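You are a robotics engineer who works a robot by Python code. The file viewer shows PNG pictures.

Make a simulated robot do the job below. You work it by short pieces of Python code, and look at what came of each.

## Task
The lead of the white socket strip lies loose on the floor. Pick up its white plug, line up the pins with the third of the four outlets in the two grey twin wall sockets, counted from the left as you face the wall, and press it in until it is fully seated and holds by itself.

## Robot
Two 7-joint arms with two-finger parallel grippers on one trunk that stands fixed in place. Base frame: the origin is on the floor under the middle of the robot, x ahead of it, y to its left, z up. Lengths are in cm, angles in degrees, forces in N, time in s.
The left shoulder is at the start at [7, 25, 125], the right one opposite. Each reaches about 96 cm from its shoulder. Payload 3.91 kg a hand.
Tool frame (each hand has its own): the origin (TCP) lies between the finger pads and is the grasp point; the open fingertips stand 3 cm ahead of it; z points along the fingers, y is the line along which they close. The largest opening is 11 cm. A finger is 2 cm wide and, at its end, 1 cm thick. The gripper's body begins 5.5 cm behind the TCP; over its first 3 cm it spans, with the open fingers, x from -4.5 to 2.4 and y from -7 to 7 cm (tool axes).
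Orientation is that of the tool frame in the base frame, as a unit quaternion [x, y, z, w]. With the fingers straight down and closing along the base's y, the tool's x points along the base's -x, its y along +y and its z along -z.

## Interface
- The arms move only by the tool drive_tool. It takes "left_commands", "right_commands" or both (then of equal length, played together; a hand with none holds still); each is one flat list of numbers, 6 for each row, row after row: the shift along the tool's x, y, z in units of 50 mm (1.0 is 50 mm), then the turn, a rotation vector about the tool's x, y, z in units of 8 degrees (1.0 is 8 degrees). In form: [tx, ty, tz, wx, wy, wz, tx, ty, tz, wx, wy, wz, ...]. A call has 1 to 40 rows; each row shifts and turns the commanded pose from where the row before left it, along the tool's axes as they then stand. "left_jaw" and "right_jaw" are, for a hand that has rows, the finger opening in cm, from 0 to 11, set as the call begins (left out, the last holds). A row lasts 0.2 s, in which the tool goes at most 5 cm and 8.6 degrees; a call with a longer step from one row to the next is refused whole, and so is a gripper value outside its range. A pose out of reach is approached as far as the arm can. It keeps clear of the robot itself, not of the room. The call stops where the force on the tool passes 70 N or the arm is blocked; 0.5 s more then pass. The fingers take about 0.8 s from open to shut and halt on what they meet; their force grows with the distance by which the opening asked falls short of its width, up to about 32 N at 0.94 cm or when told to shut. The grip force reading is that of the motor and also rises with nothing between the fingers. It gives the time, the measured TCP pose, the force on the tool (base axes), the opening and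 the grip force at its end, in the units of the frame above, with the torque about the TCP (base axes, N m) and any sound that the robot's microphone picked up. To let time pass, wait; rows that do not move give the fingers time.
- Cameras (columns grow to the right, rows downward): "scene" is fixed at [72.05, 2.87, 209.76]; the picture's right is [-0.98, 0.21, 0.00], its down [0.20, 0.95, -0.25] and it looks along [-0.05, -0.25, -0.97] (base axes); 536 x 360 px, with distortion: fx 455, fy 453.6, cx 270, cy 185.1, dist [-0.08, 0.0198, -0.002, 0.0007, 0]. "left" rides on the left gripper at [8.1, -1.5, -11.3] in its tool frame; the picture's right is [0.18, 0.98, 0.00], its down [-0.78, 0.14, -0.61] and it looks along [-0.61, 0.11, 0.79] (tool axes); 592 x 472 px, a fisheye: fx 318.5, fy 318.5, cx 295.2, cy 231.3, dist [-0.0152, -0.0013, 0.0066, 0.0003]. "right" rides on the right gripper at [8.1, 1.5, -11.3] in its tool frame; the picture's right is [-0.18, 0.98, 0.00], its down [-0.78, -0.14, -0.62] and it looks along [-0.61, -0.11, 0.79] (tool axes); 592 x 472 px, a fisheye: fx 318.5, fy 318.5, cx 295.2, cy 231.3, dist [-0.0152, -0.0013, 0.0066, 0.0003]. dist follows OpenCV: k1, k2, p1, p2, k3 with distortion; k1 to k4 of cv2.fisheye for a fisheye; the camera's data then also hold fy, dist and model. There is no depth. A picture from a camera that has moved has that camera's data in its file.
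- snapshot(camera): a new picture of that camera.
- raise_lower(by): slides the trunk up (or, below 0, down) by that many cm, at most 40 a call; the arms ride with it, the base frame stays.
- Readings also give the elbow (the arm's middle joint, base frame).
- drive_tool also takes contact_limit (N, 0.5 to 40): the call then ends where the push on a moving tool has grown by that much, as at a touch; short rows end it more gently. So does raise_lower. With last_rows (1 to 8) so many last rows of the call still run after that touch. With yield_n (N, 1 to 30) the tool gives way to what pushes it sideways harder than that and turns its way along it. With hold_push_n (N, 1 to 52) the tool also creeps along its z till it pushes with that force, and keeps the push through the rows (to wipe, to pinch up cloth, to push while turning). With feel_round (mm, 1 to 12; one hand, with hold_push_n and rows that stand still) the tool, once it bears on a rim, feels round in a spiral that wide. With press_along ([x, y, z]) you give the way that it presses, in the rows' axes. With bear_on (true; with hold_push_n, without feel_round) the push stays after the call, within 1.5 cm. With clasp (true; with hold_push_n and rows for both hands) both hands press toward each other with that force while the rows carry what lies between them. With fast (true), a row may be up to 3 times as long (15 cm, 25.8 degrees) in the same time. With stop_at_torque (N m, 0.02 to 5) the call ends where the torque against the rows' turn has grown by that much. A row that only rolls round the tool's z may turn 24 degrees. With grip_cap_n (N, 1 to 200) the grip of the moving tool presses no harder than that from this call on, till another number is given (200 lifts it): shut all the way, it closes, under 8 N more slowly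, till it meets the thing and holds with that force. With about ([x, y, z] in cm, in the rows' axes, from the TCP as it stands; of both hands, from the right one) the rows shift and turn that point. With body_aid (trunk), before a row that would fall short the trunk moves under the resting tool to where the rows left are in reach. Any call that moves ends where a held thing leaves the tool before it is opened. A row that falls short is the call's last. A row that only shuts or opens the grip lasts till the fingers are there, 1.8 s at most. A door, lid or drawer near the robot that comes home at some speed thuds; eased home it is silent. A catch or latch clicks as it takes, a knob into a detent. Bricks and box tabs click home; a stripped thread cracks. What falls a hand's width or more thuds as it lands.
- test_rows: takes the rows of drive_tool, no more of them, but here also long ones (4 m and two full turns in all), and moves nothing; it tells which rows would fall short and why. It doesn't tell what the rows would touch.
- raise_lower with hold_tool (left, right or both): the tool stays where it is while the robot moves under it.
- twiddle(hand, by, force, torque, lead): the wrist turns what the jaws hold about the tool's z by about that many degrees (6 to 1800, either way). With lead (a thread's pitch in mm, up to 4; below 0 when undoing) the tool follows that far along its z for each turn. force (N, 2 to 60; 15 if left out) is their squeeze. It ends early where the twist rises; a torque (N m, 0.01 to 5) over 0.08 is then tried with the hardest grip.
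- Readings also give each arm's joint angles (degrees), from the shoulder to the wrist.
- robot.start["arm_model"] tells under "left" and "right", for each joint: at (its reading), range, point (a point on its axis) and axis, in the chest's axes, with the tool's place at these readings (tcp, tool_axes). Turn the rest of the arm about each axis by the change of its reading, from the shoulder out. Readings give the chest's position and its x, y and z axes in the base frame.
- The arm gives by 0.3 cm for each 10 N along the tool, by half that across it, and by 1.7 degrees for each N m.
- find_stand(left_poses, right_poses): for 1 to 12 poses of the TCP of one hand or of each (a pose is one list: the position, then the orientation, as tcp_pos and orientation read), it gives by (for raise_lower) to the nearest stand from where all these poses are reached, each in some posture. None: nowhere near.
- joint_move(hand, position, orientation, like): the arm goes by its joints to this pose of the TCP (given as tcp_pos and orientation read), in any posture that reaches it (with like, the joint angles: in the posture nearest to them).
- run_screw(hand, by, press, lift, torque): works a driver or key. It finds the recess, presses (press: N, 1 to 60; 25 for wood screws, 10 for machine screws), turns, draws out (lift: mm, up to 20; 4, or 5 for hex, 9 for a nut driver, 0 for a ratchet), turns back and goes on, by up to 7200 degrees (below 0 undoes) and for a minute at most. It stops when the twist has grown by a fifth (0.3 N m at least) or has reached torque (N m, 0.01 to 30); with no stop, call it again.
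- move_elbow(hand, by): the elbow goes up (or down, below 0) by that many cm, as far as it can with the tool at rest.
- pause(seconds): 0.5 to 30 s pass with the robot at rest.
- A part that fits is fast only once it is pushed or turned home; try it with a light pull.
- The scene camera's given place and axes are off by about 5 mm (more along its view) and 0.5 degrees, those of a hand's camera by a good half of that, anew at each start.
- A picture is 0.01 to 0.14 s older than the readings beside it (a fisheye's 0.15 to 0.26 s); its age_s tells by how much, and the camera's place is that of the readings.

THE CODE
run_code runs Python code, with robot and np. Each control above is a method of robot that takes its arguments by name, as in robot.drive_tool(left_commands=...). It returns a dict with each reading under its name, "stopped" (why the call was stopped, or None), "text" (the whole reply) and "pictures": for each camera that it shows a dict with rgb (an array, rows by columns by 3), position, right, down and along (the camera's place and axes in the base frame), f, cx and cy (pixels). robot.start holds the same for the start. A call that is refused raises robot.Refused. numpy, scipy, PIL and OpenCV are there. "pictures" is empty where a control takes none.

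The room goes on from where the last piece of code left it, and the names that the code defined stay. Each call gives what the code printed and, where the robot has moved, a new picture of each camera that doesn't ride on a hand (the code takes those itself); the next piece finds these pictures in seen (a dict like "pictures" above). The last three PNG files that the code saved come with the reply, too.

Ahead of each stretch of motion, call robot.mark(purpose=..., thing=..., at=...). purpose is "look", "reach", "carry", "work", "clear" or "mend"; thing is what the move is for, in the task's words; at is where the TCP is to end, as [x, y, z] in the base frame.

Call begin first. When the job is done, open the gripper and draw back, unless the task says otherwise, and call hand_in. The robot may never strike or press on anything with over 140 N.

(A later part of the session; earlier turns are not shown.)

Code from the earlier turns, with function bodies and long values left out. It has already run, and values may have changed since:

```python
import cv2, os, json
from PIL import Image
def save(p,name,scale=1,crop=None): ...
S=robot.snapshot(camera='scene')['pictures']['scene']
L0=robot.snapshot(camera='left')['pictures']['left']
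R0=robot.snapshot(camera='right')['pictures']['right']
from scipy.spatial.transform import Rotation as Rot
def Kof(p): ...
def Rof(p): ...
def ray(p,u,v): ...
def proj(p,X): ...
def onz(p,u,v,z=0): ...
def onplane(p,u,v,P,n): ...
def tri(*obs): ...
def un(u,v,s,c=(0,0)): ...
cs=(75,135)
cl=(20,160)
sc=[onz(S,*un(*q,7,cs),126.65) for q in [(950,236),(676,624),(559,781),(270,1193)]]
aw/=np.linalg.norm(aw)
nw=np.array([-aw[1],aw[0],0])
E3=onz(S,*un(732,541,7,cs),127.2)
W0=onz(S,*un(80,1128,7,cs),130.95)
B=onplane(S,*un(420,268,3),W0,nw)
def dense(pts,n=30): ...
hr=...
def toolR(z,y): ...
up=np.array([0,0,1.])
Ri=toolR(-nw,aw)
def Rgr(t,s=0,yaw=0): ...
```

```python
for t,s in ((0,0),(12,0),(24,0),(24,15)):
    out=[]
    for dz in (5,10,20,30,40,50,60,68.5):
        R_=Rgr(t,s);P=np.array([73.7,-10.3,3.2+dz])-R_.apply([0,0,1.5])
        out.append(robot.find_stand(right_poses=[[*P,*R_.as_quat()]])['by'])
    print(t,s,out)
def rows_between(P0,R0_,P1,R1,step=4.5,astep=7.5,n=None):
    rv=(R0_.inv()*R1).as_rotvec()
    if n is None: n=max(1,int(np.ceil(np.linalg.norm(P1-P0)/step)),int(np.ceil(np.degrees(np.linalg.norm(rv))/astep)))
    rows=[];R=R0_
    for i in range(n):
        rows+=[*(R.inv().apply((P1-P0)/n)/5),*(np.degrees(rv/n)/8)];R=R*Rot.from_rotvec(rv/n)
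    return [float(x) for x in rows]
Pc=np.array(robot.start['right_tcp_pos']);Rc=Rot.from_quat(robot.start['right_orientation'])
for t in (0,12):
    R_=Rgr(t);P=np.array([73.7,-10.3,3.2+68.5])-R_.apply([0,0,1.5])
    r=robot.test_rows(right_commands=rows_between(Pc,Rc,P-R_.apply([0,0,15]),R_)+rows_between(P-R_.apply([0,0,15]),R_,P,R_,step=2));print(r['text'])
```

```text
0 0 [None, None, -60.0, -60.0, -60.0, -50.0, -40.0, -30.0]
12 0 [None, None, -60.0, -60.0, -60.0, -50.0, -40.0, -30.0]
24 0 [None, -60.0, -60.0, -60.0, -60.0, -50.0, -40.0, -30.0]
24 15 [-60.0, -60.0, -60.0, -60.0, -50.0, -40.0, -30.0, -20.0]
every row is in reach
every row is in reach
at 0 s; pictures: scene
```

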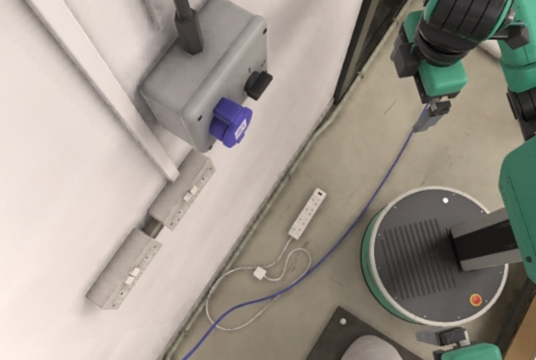

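```python
for t in (0,12,20):
  for dz in (67,64,61,58):
    R_=Rgr(t);P=np.array([73.7,-10.3,3.2+dz])-R_.apply([0,0,1.5])
    w=P-R_.apply([0,0,19])
    r=robot.test_rows(right_commands=rows_between(Pc,Rc,P-R_.apply([0,0,15]),R_)+rows_between(P-R_.apply([0,0,15]),R_,P,R_,step=2));print(t,dz,round(np.linalg.norm(w-[7,-25.1,125]),1),r['text'])
```

```text
0 67 76.4 every row is in reach
0 64 77.8 right hand would fall short: row 25 (row 25: joint 4 at its end (1 is at the shoulder); short by 0.9 cm and 0.0 degrees; the last pose is in reach with the trunk moved by -5.0 cm; with body_aid the robot looks for a place from which the rows are in reach)
0 61 79.3 right hand would fall short: row 24, 25 (row 24: the arm is stretched; short by 1.8 cm and 0.0 degrees; the last pose is in reach with the trunk moved by -5.0 cm; with body_aid the robot looks for a place from which the rows are in reach)
0 58 80.9 right hand would fall short: row 23, 24, 25, 26 (row 23: joint 4 at its end (1 is at the shoulder); short by 1.4 cm and 0.0 degrees; the last pose is in reach with the trunk moved by -10.0 cm; with body_aid the robot looks for a place from which the rows are in reach)
12 67 74.7 every row is in reach
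12 64 76.2 every row is in reach
12 61 77.7 right hand would fall short: row 25 (row 25: joint 4 at its end (1 is at the shoulder); short by 0.5 cm and 0.0 degrees; the last pose is in reach with the trunk moved by -15.0 cm; with body_aid the robot looks for a place from which the rows are in reach)
12 58 79.3 right hand would fall short: row 25, 26 (row 25: the arm is stretched; short by 1.4 cm and 0.0 degrees; the last pose is in reach with the trunk moved by -5.0 cm; with body_aid the robot looks for a place from which the rows are in reach)
20 67 73.9 every row is in reach
20 64 75.4 every row is in reach
20 61 77.0 every row is in reach
20 58 78.7 right hand would fall short: row 26 (row 26: the arm is stretched; short by 1.9 cm and 0.0 degrees; the last pose is in reach with the trunk moved by -15.0 cm; with body_aid the robot looks for a place from which the rows are in reach)
at 0 s; pictures: scene
```

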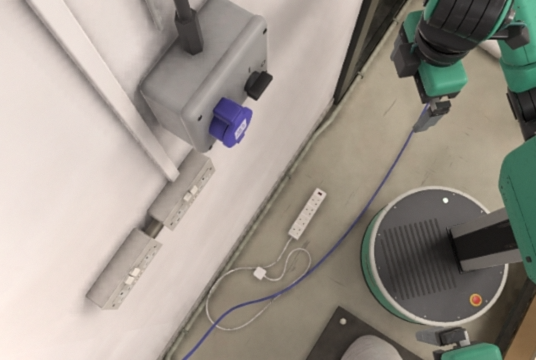

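```python
def show(r,h='right'):
    print('stopped:',r['stopped'],'| clock',r.get('clock'))
    for k in r:
        if k.startswith(h) or k.startswith('trunk') or k.startswith('chest pos') or 'sound' in k: print(' ',k,r[k])
def snap(c): return robot.snapshot(camera=c)['pictures'][c]
robot.mark(purpose='reach',thing='white plug',at=[73.5,-10.1,4.5])
r=robot.raise_lower(by=-40);print(r['text'])
L1=snap('left');R1=snap('right');save(L1,'l.png',2);save(R1,'r.png',2)
```

```text
clock: 5.5
left_tcp_pos: [55.25, 17.16, 118.32]
left_orientation: [0.0, 1.0, 0.0, -0.001]
left_contact_force: [0.2, -0.3, -0.2]
left_torque: [0.0, 0.03, 0.01]
left_grip_width: 11.0
left_grip_force: 0.0
left_joint angles: [154.7, 10.8, -135.4, 50.2, -27.8, 115.2, -153.1]
left_elbow: [25.23, 31.09, 120.15]
right_tcp_pos: [44.92, -22.18, 110.15]
right_orientation: [0.0, 1.0, 0.001, -0.001]
right_contact_force: [-0.7, 0.8, 0.5]
right_torque: [0.01, 0.0, 0.02]
right_grip_width: 11.03
right_grip_force: 0.0
right_joint angles: [147.8, 38.5, -102.0, 88.0, -44.2, 115.2, -124.6]
right_elbow: [24.62, -48.2, 112.37]
trunk travel left (down, up): [-28.5, 65.5]
chest position: [0.27, -0.05, 84.93]
chest axes: [[1.0, 0.0, -0.0032], [0.0, 1.0, 0.0005], [0.0032, -0.0005, 1.0]]
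at 6 s; pictures: scene, l.png, r.png
```

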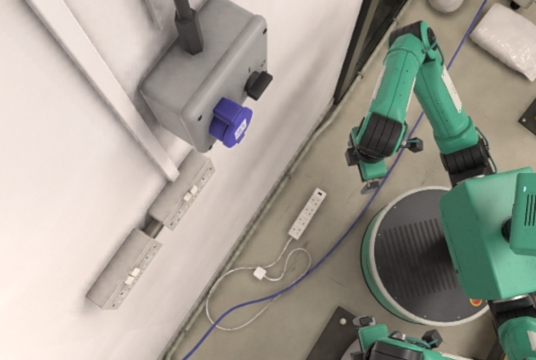

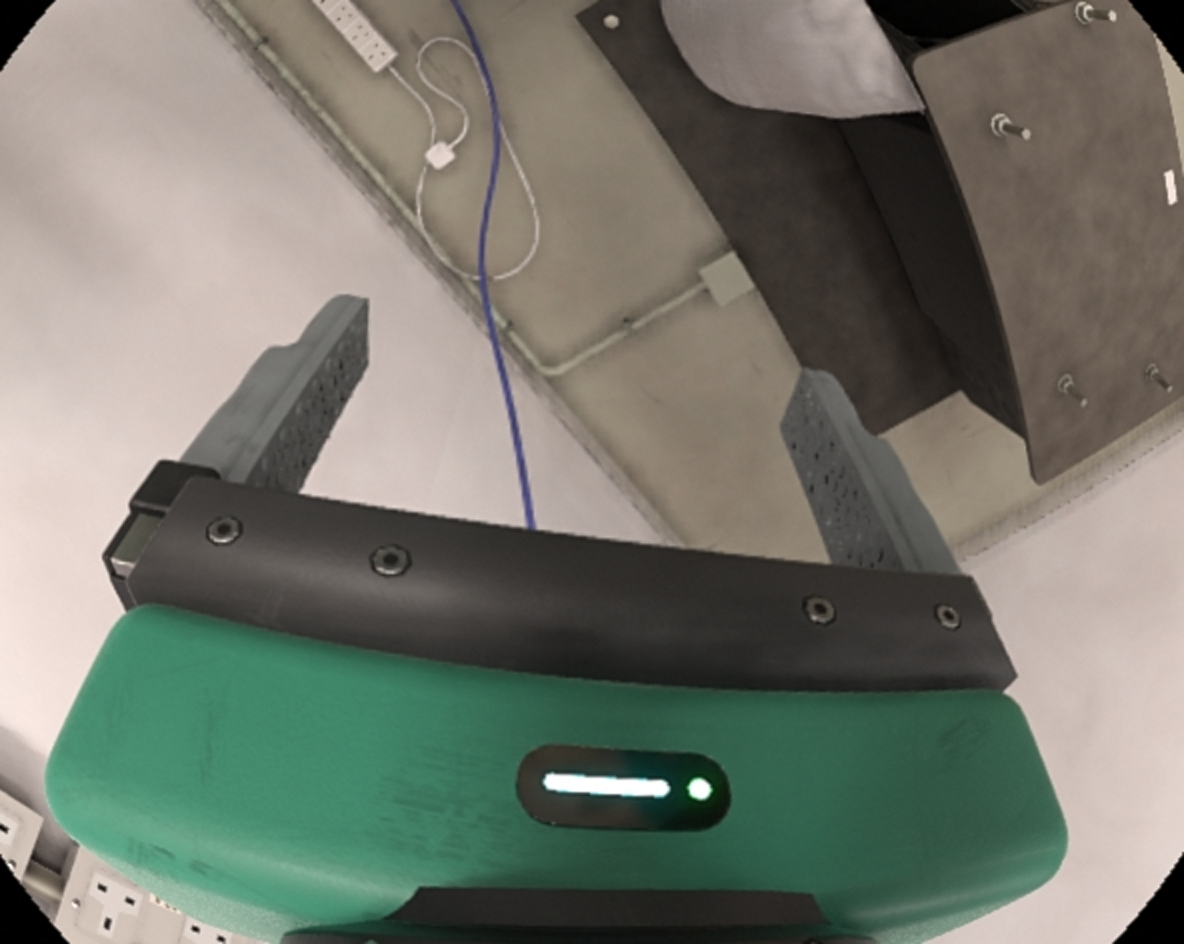

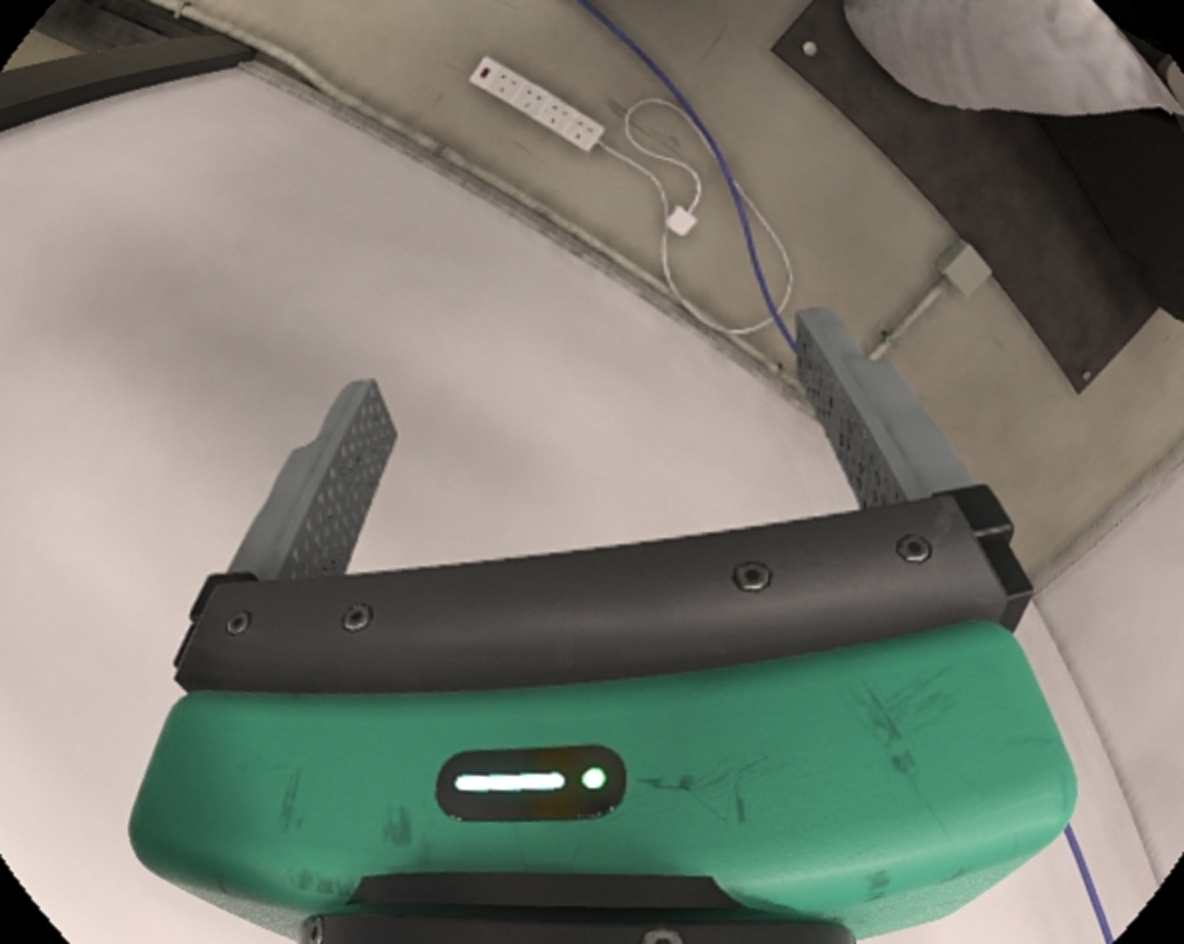

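```python
r=robot.raise_lower(by=-28);show(r)
L2=snap('left');R2=snap('right');S2=snap('scene')
def crop_at(p,X,name,h=40,s=12):
    u,v=proj(p,X)[0];c=(max(0,int(u-h)),max(0,int(v-h)));save(p,name,s,(c[0],c[1],c[0]+2*h,c[1]+2*h));print(name,'origin',c,'scale',s);return c
crop_at(L2,[73.7,-10.3,3],'l1.png');crop_at(R2,[73.7,-10.3,3],'r1.png')
```

```text
stopped: None | clock 9.6
  right_tcp_pos [44.97, -22.22, 82.24]
  right_orientation [0.0, 1.0, 0.001, -0.001]
  right_contact_force [-0.5, -0.3, 0.1]
  right_torque [-0.02, -0.01, 0.02]
  right_grip_width 11.03
  right_grip_force 0.1
  right_joint angles [147.7, 38.4, -102.1, 87.8, -44.3, 115.2, -124.8]
  right_elbow [24.62, -48.38, 84.36]
  trunk travel left (down, up) [-0.5, 93.5]
  chest position [0.08, -0.05, 57.05]
l1.png origin (159, 53) scale 12
r1.png origin (309, 97) scale 12
at 10 s; pictures: scene, l1.png, r1.png
```

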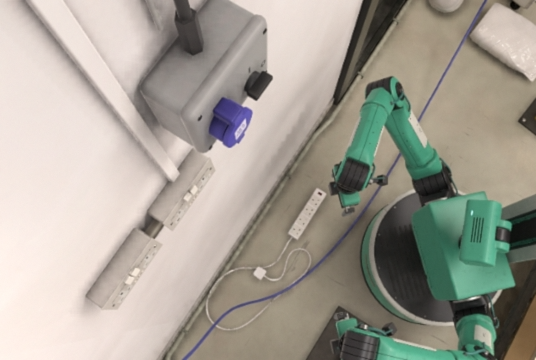

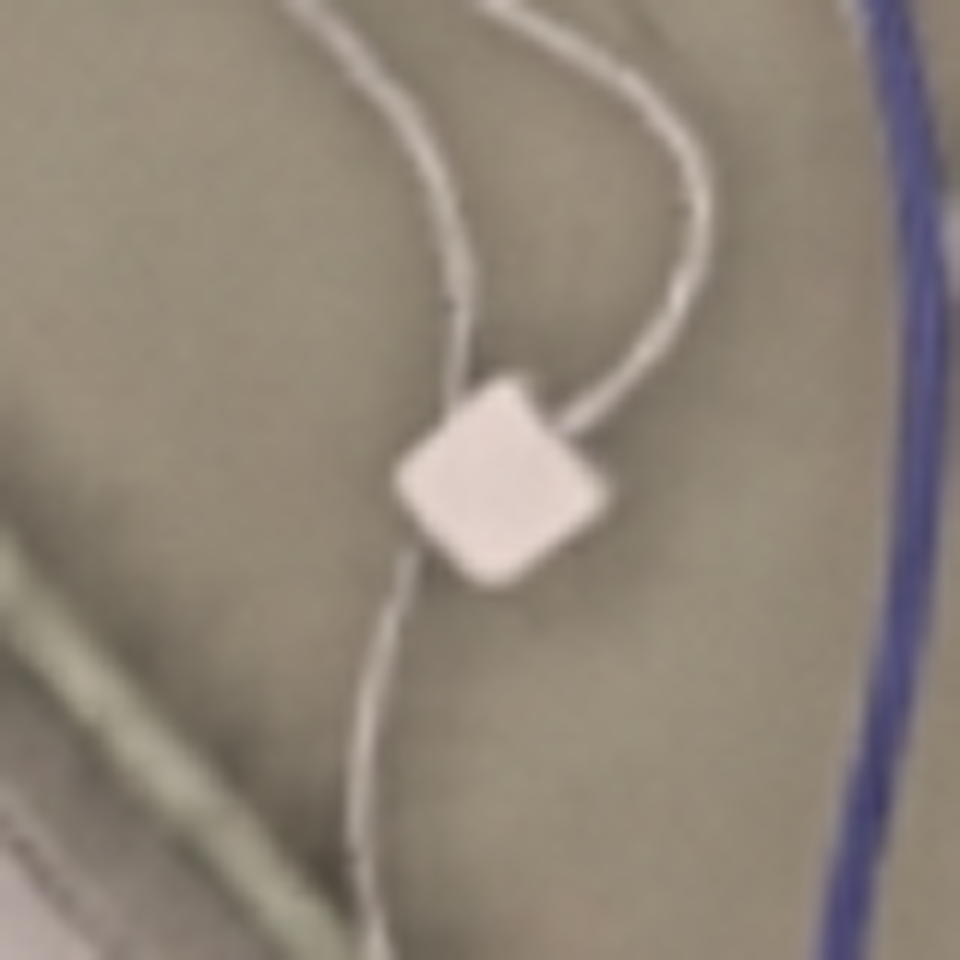

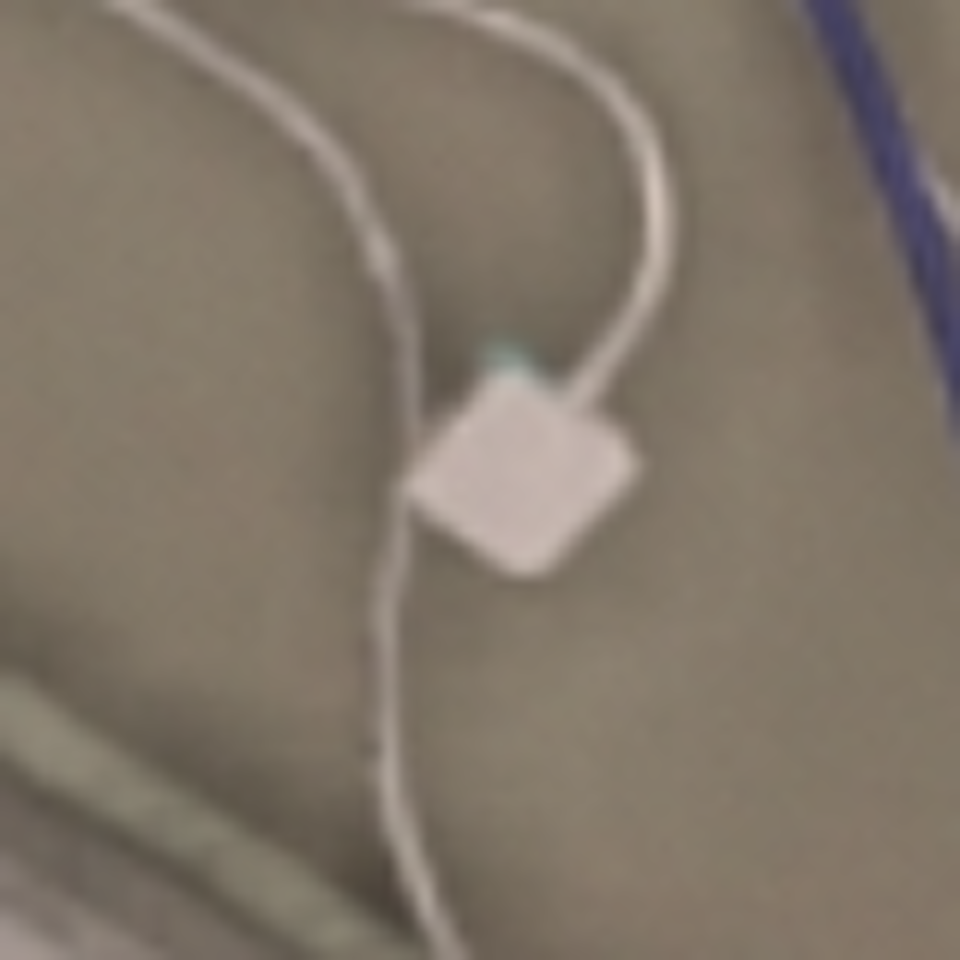

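```python
cl=(159,53);cr=(309,97)
C=[tri((L2,*un(*a,12,cl)),(R2,*un(*b,12,cr))) for a,b in [((510,378),(510,366)),((610,496),(642,465)),((492,595),(527,588)),((390,481),(405,487))]]
for c in C: print(c)
def pose(r,h='right'): return np.array(r[h+'_tcp_pos']),Rot.from_quat(r[h+'_orientation'])
def path_rows(Ps,Rs):
    rows=[]
    for i in range(1,len(Ps)):
        rows+=[*(Rs[i-1].inv().apply(Ps[i]-Ps[i-1])/5),*(np.degrees((Rs[i-1].inv()*Rs[i]).as_rotvec())/8)]
    return [float(x) for x in rows]
def prof(n,ramp=2):
    v=np.array([min(1,(i+1)/(ramp+1),(n-i)/(ramp+1)) for i in range(n)]);return np.r_[0,np.cumsum(v)/v.sum()]
def smooth_rows(P0,Ra,P1,Rb,via=None,step=4.6,astep=7.5,ramp=2):
    rv=(Ra.inv()*Rb).as_rotvec();P1=np.array(P1,float)
    tt=np.linspace(0,1,400)[:,None];V=(P0+P1)/2 if via is None else np.array(via,float)
    cur=(1-tt)**2*P0+2*tt*(1-tt)*V+tt**2*P1;sl=np.r_[0,np.cumsum(np.linalg.norm(np.diff(cur,axis=0),axis=1)+1e-9)]
    for n in range(1,41):
        s=prof(n,ramp);m=np.diff(s).max()
        if m*sl[-1]<=step and m*np.degrees(np.linalg.norm(rv))<=astep: break
    Ps=[np.array([np.interp(x*sl[-1],sl,cur[:,k]) for k in range(3)]) for x in s]
    return path_rows(Ps,[Ra*Rot.from_rotvec(rv*x) for x in s])
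Pc,Rc=pose(r)
P1=np.array([61,-15,25.]);Rm=Rgr(9,0,12)
rows=smooth_rows(Pc,Rc,P1,Rm,via=[51,-20,48])
t=robot.test_rows(right_commands=rows)['text'];print(len(rows)//6,t)
if t.startswith('every'):
    r=robot.drive_tool(right_commands=rows,right_jaw=8.5);show(r)
    R3=snap('right');save(R3,'r.png',2);c3=crop_at(R3,[73.7,-10.3,3],'r1.png',50,10)
```

```text
(array([70.08, -9.68,  3.9 ]), [0.08, 0.08])
(array([73.05, -6.65,  4.19]), [0.04, 0.04])
(array([76.28, -9.83,  3.56]), [0.05, 0.05])
(array([ 73.05, -12.71,   3.96]), [0.21, 0.21])
16 every row is in reach
stopped: None | clock 13.7
  right_tcp_pos [60.76, -15.03, 25.09]
  right_orientation [0.282, 0.956, -0.024, 0.077]
  right_contact_force [-0.2, 0.3, -0.2]
  right_torque [0.03, -0.01, -0.02]
  right_grip_width 8.49
  right_grip_force 0.1
  right_joint angles [100.9, 26.9, -124.8, 97.3, -93.6, 61.3, -76.3]
  right_elbow [43.16, -41.6, 62.77]
  right joints allow a turn about the tool's z of [250.0, -90.0]
  trunk travel left (down, up) [-0.5, 93.5]
  chest position [0.17, -0.07, 56.84]
r1.png origin (346, 71) scale 10
at 14 s; pictures: scene, r.png, r1.png
```

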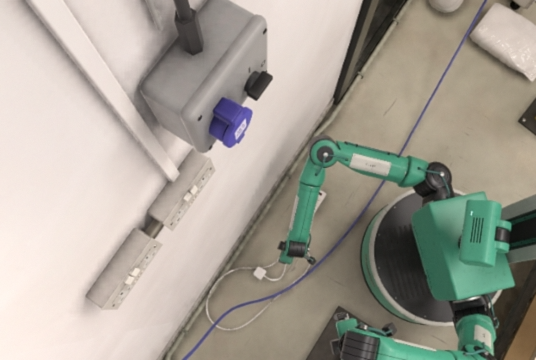

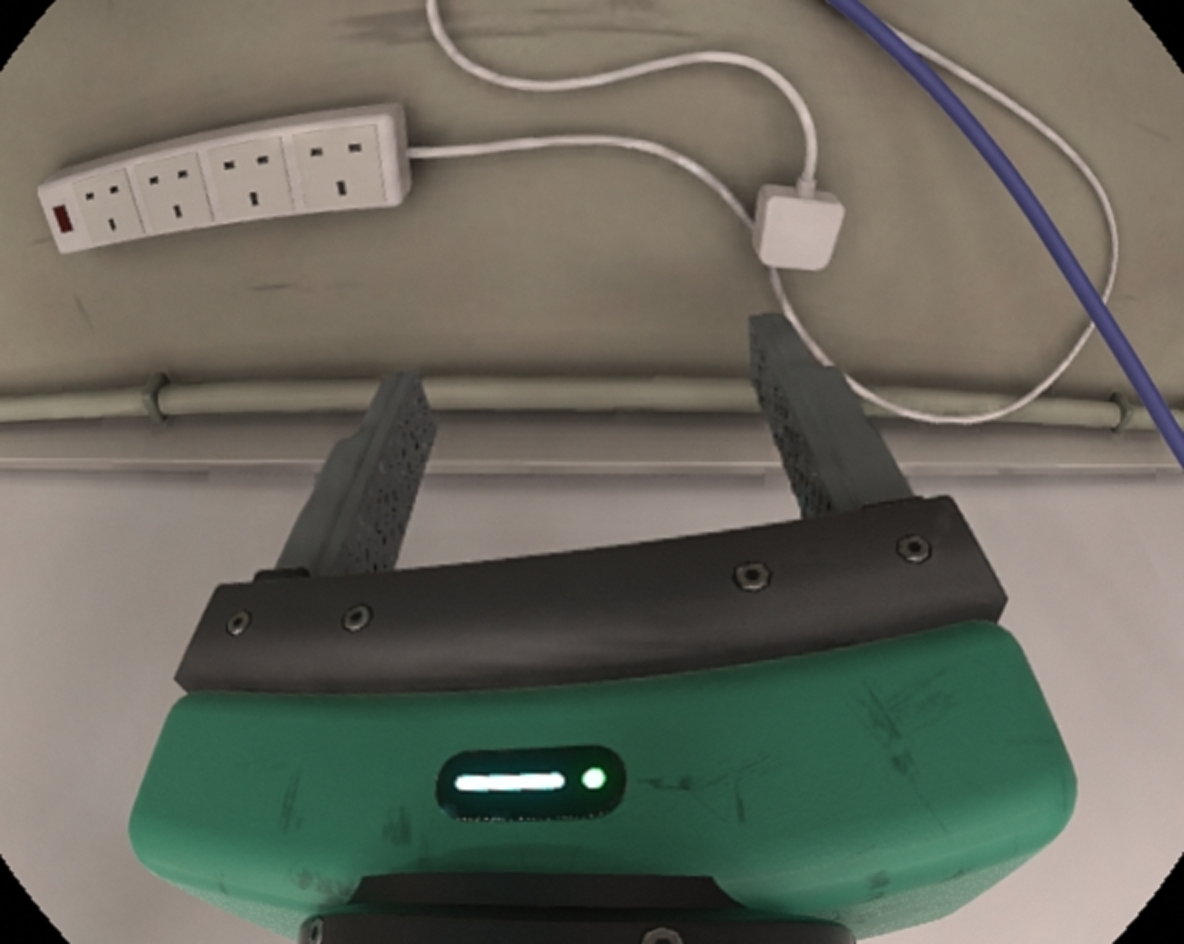

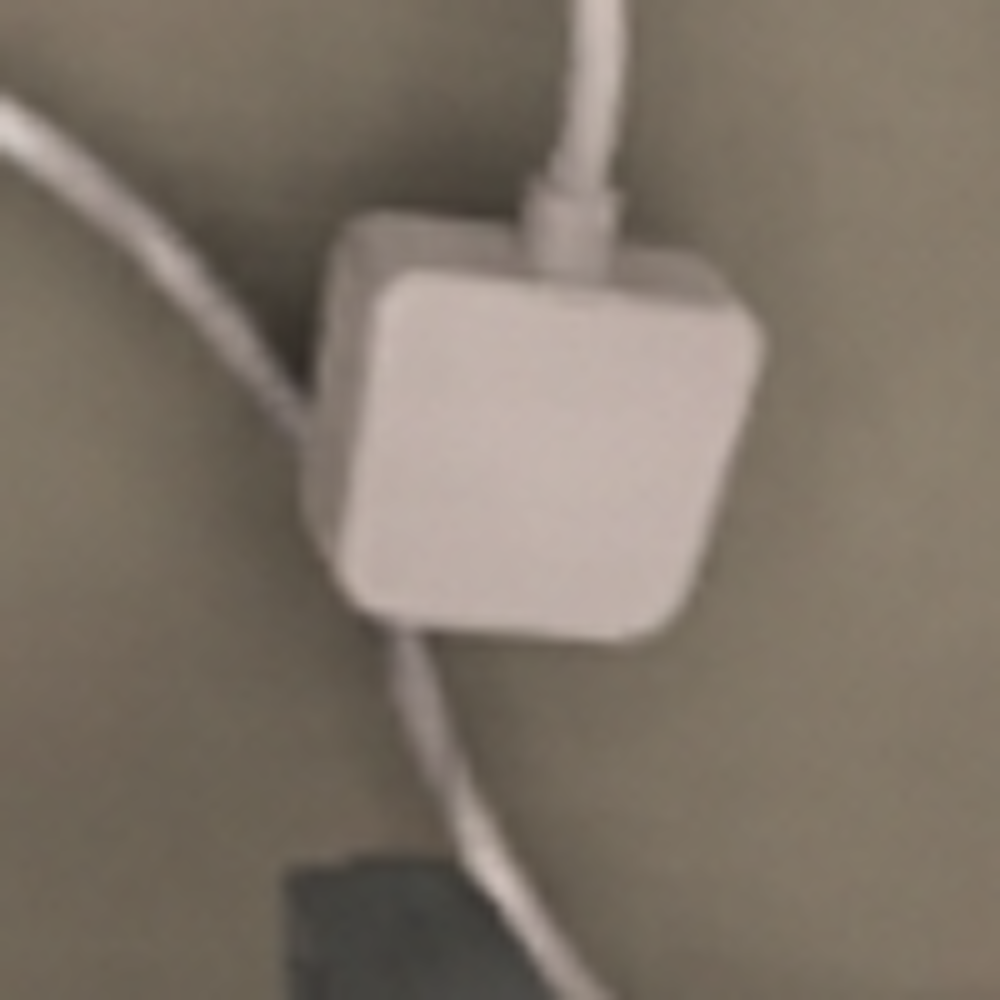

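```python
from scipy.optimize import least_squares
from scipy.ndimage import map_coordinates, gaussian_filter
def snapavg(c,n=4):
    ps=[snap(c) for _ in range(n)];p=dict(ps[-1]);p['fl']=np.mean([q['rgb'].astype(float) for q in ps],0);p['rgb']=np.clip(p['fl']+.5,0,255).astype(np.uint8);return p
R3=snapavg('right')
def rrect(hx,hy,rr,z,n=8,m=10):
    pts=[]
    for k,(sx,sy) in enumerate([(1,1),(-1,1),(-1,-1),(1,-1)]):
        a=np.linspace(k*np.pi/2,(k+1)*np.pi/2,n);pts.append(np.c_[sx*(hx-rr)+rr*np.cos(a),sy*(hy-rr)+rr*np.sin(a),np.full(n,z)])
    out=[]
    for k in range(4): out+=[pts[k],np.linspace(pts[k][-1],pts[(k+1)%4][0],m+2)[1:-1]]
    return np.concatenate(out)
def dpoly(q,poly):
    a=poly;b=np.roll(poly,-1,0);e=b-a;out=[]
    for x in q:
        t=np.clip(((x-a)*e).sum(1)/((e*e).sum(1)+1e-12),0,1);d=x-(a+t[:,None]*e);k=np.argmin((d*d).sum(1))
        out.append(np.linalg.norm(d[k])*np.sign(e[k,0]*d[k,1]-e[k,1]*d[k,0]))
    return np.array(out)
def overlay(p,curves,name,c,size,s):
    im=cv2.resize(p['rgb'][c[1]:c[1]+size[1],c[0]:c[0]+size[0]],None,fx=s,fy=s,interpolation=cv2.INTER_CUBIC).copy()
    for uv,col in curves:
        for x in uv: cv2.circle(im,(int(round((x[0]-c[0]+.5)*s-.5)),int(round((x[1]-c[1]+.5)*s-.5))),2,col,-1)
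    Image.fromarray(im).save(name)
# plug frame: origin at back-face centre, z along pins, x toward lead
top3=np.array([un(*q,10,c3) for q in [(430,272),(520,282),(640,297),(720,305),(760,330),(748,400),(722,490),(697,580),(665,630),(600,641),(500,631),(410,621),(350,595),(346,520),(360,420),(376,320),(392,284)]])
bot3=np.array([un(*q,10,c3) for q in [(400,211),(490,222),(660,246),(345,226),(325,300),(312,400),(302,480)]])
def plugpose(x): return x[:3],Rgr(0)*Rot.from_rotvec(np.radians(x[3:6]))
def res(x):
    P,R=plugpose(x);T=P+R.apply(rrect(x[6],x[7],x[9],0));Bt=P+R.apply(rrect(x[6],x[7],x[9],x[8]))
    return np.r_[dpoly(top3,proj(R3,T)),dpoly(bot3,proj(R3,Bt)),(proj(R2,P)[0]-un(522,476,12,cr))*.5,(P[2]-4)*.5]
f=least_squares(res,[73.1,-9.7,3.9,0,0,0,2.4,2.4,2,.6]);print(f.x,np.abs(f.fun).max(),np.sqrt(np.diag(np.linalg.inv(f.jac.T@f.jac)))*.25)
x3=f.x;P,R=plugpose(x3);print(R.as_matrix(),(Rgr(0).inv()*Rgr(12)).as_rotvec(degrees=True))
overlay(R3,[(proj(R3,P+R.apply(rrect(x3[6],x3[7],x3[9],0))),(255,0,0)),(proj(R3,P+R.apply(rrect(x3[6],x3[7],x3[9],x3[8]))),(0,0,255))],'r1.png',c3,(100,100),10)
save(R3,'r2.png',10,(110,40,220,120))
```

```text
[72.99 -9.57  3.69 -0.63 -2.86 -0.4   2.16  2.25  2.    0.59] 0.8387626101828174 [0.24 0.02 0.38 0.71 0.76 0.4  0.03 0.03 0.08 0.05]
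[[-0.71  0.7   0.04]
 [ 0.7   0.71 -0.03]
 [-0.05  0.01 -1.  ]] [  0. -12.  -0.]
at 14 s; pictures: r1.png, r2.png
```

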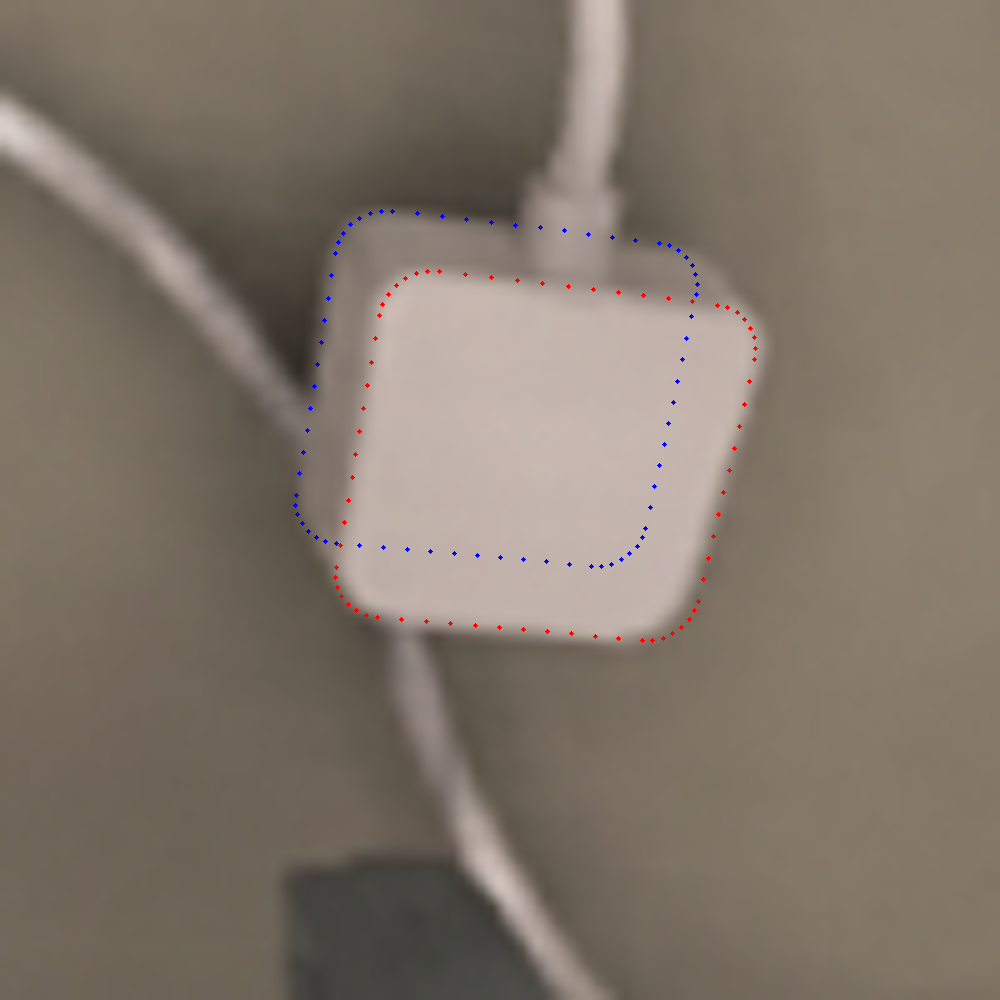

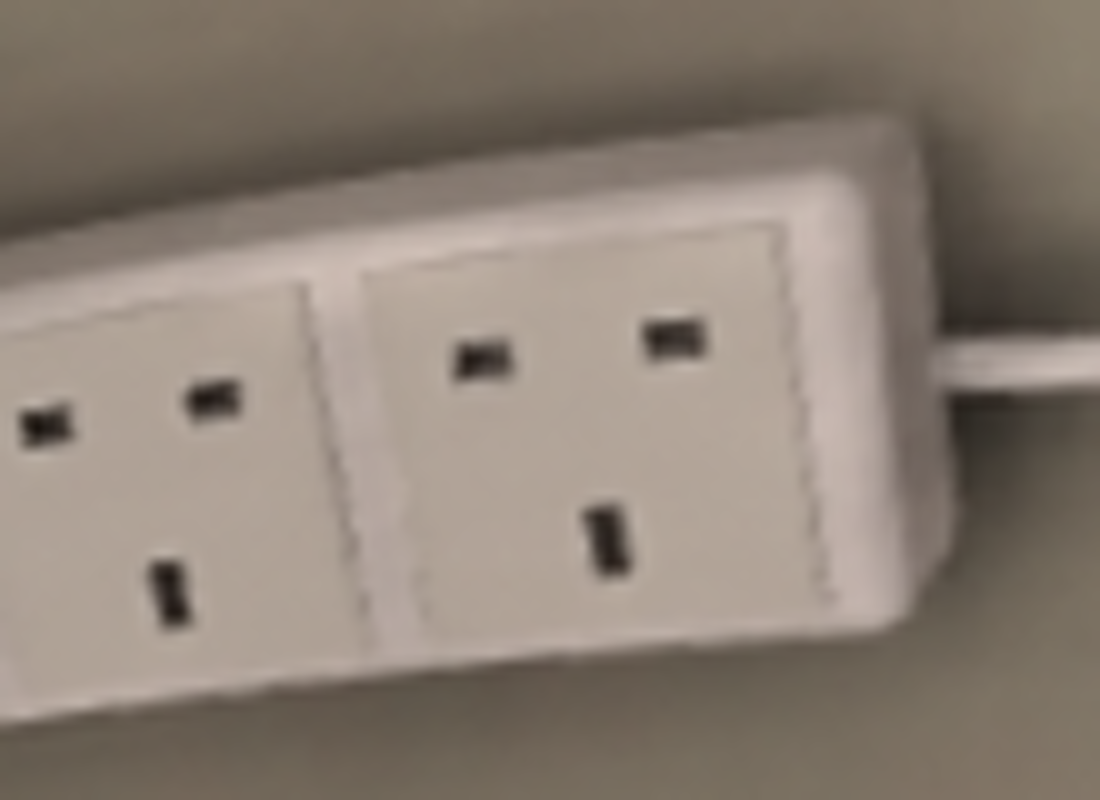

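```python
Pc,Rc=pose(r)
R4_=Rgr(3,0,0);P4=np.array([73,-9.6,3.8])-R4_.apply([0,0,6.5])
rows=smooth_rows(Pc,Rc,P4,R4_,via=[71,-10,19],step=4)
t=robot.test_rows(right_commands=rows+[0,0,.55,0,0,0]*2)['text'];print(len(rows)//6,t,P4)
if t.startswith('every'):
    r=robot.drive_tool(right_commands=rows,right_jaw=7.5);show(r);r4=r
    R4=snapavg('right');save(R4,'r.png',2);c4=crop_at(R4,[73,-9.6,3],'r1.png',70,8)
```

```text
8 every row is in reach [72.76 -9.36 10.29]
stopped: None | clock 15.7
  right_tcp_pos [72.95, -9.09, 10.36]
  right_orientation [0.386, 0.922, -0.009, 0.023]
  right_contact_force [0.2, 1.1, -0.8]
  right_torque [0.02, 0.0, 0.02]
  right_grip_width 7.5
  right_grip_force 0.2
  right_joint angles [77.5, 6.3, -117.4, 45.6, -81.9, 60.4, -93.6]
  right_elbow [45.73, -27.56, 47.51]
  right joints allow a turn about the tool's z of [270.0, -70.0]
  trunk travel left (down, up) [-0.5, 93.5]
  chest position [0.19, -0.05, 56.84]
r1.png origin (217, 83) scale 8
at 16 s; pictures: scene, r.png, r1.png
```

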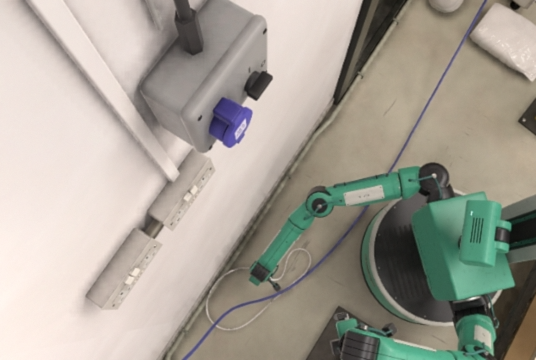

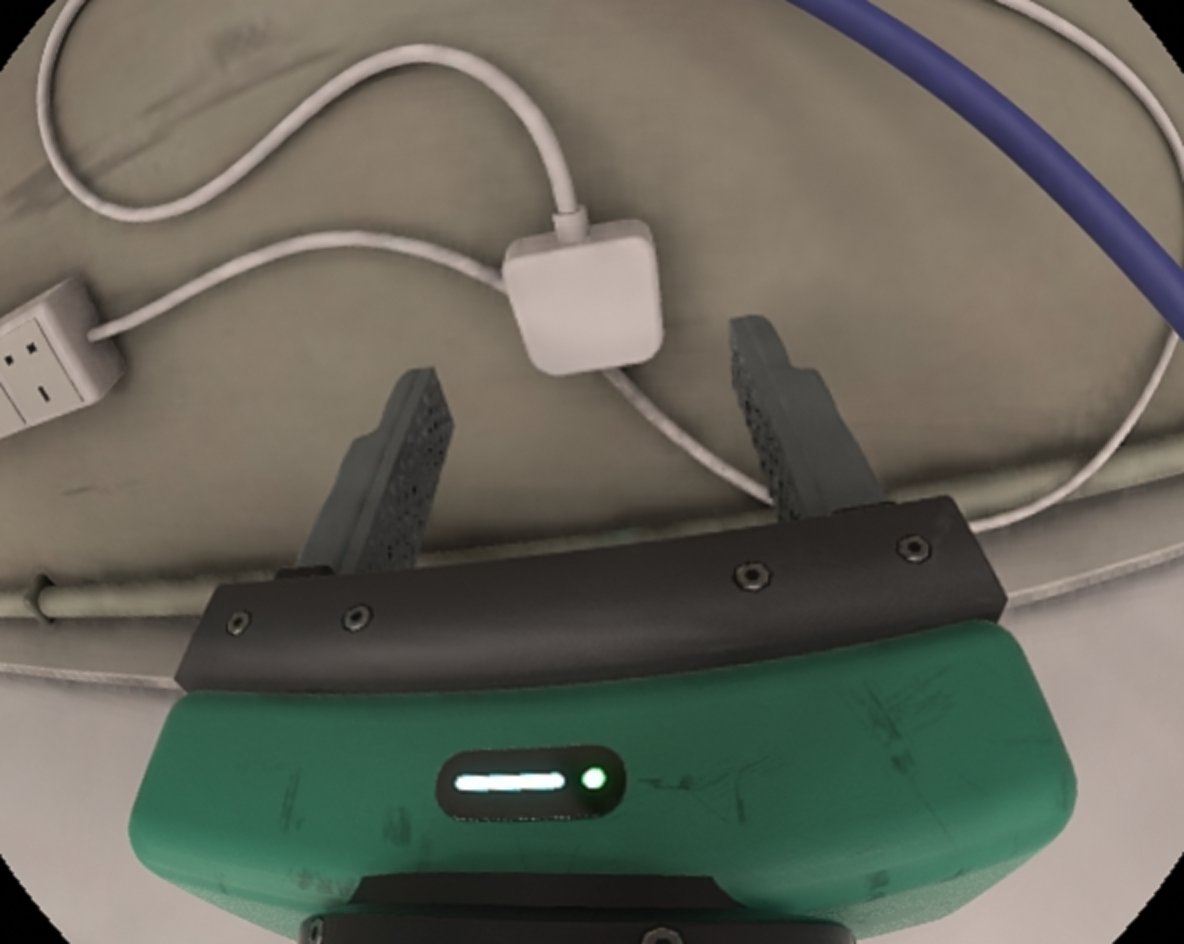

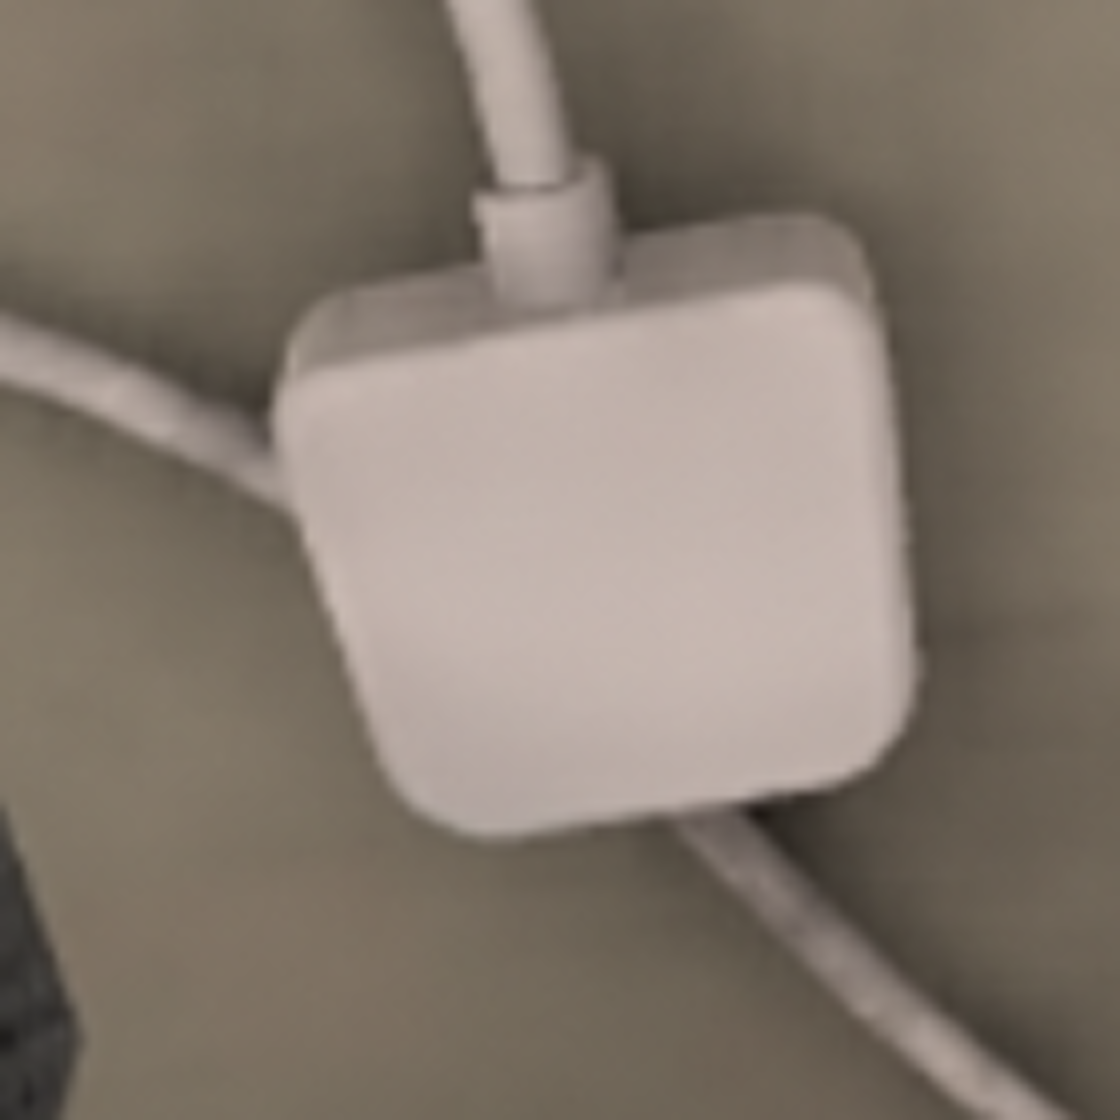

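```python
def shape(hx,hy,tp,r1,r2,z,n=8,m=12):
    pts=[]
    for k,(sx,sy) in enumerate([(1,1),(-1,1),(-1,-1),(1,-1)]):
        rr=r1 if sx>0 else r2
        a=np.linspace(k*np.pi/2,(k+1)*np.pi/2,n);pts.append(np.c_[sx*(hx-rr)+rr*np.cos(a),sy*(hy-rr)+rr*np.sin(a),np.full(n,z)])
    out=[]
    for k in range(4): out+=[pts[k],np.linspace(pts[k][-1],pts[(k+1)%4][0],m+2)[1:-1]]
    o=np.concatenate(out);o[:,1]*=1+tp*o[:,0]/hy;return o
def refine(p,pts,w=1.5):
    g=gaussian_filter(p.get('fl',p['rgb'].astype(float)).mean(2),.5);gy,gx=np.gradient(gaussian_filter(g,1));out=[]
    for u,v in pts:
        n=np.array([map_coordinates(gx,[[v],[u]],order=1)[0],map_coordinates(gy,[[v],[u]],order=1)[0]]);n/=np.linalg.norm(n);tg=np.array([-n[1],n[0]])
        s=np.linspace(-w,w,61);pr=np.mean([map_coordinates(g,[v+s*n[1]+k*tg[1],u+s*n[0]+k*tg[0]],order=3) for k in (-1,0,1)],0)
        k=np.argmax(np.gradient(pr));out.append([u+s[k]*n[0],v+s[k]*n[1]])
    return np.array(out)
def seg(a,b,n): return [tuple(x) for x in np.linspace(a,b,n)]
top4=refine(R4,[un(*q,8,c4) for q in seg((330,368),(470,338),4)+seg((640,304),(790,283),4)+[(840,290)]+seg((884,360),(916,660),9)+[(912,715),(890,755),(860,778)]+seg((820,790),(760,799),2)+seg((650,817),(520,837),4)+[(470,838),(430,822),(400,795)]+seg((380,765),(305,540),8)+[(274,420)]])
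bot4=refine(R4,[un(*q,8,c4) for q in [(305,325)]+seg((345,292),(460,266),4)+seg((650,230),(790,212),4)+[(835,220)]])
top3=refine(R3,[un(*q,10,c3) for q in seg((430,272),(520,282),3)+seg((630,296),(720,305),3)+[(760,330)]+seg((757,370),(697,580),6)+[(665,630)]+seg((620,642),(440,625),5)+[(350,595)]+seg((346,520),(376,320),6)+[(392,284)]])
bot3=refine(R3,[un(*q,10,c3) for q in seg((390,211),(490,222),3)+[(660,246),(345,226),(325,300),(317,360),(302,480)]])
def res(x):
    P,R=plugpose(x);T=P+R.apply(shape(x[6],x[7],x[11],x[9],x[10],0));Bt=P+R.apply(shape(x[6]+x[15],x[7]+x[15],x[11],x[9],x[10],x[8]));d=x[12:15]
    return np.r_[dpoly(top3,proj(R3,T+d)),dpoly(bot3,proj(R3,Bt+d)),dpoly(top4,proj(R4,T)),dpoly(bot4,proj(R4,Bt)),d*1.5,x[15]*2]
f=least_squares(res,[73.1,-9.7,3.9,0,0,0,2.2,2.3,2,.5,.8,0,0,0,0,0]);print(f.x,np.abs(f.fun).max(),f.fun.std(),np.sqrt(np.diag(np.linalg.inv(f.jac.T@f.jac)))*.2)
x4=f.x;P,R=plugpose(x4);print(R.as_matrix())
x=x4
overlay(R4,[(proj(R4,P+R.apply(shape(x[6],x[7],x[11],x[9],x[10],0))),(255,0,0)),(proj(R4,P+R.apply(shape(x[6]+x[15],x[7]+x[15],x[11],x[9],x[10],x[8]))),(0,0,255)),(top4,(0,255,0))],'r1.png',c4,(140,140),8)
Pc,Rc=pose(r4);print('plug in tool',Rc.inv().apply(P-Pc),(Rc.inv()*R).as_rotvec(degrees=True))
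print('cam in tool',Rc.inv().apply(R4['position']-Pc),Rc.inv().apply(Rof(R4)))
tips=np.array([[sx,sy*3.75,z] for sx in (-1,0,1) for sy in (-1,1) for z in (3,2,1,0)])
overlay(R4,[(proj(R4,Pc+Rc.apply(tips)),(255,0,0))],'r2.png',(150,130),(290,160),5)
```

```text
[73.4  -9.47  2.99  0.71 -0.36  0.41  2.26  2.33  1.77  0.64  1.02  0.05
  0.06 -0.19 -0.02  0.01] 0.46439062319167373 0.1859265842088129 [0.04 0.06 0.13 0.25 0.41 0.13 0.02 0.02 0.05 0.02 0.03 0.   0.09 0.05
 0.09 0.01]
[[-0.7   0.71 -0.  ]
 [ 0.71  0.7  -0.01]
 [-0.01 -0.01 -1.  ]]
plug in tool [-0.22  0.05  7.39] [0.78 2.47 0.13]
cam in tool [  8.1    1.62 -11.4 ] [[-0.18  0.98 -0.  ]
 [-0.78 -0.14 -0.62]
 [-0.61 -0.11  0.79]]
at 16 s; pictures: r1.png, r2.png
```

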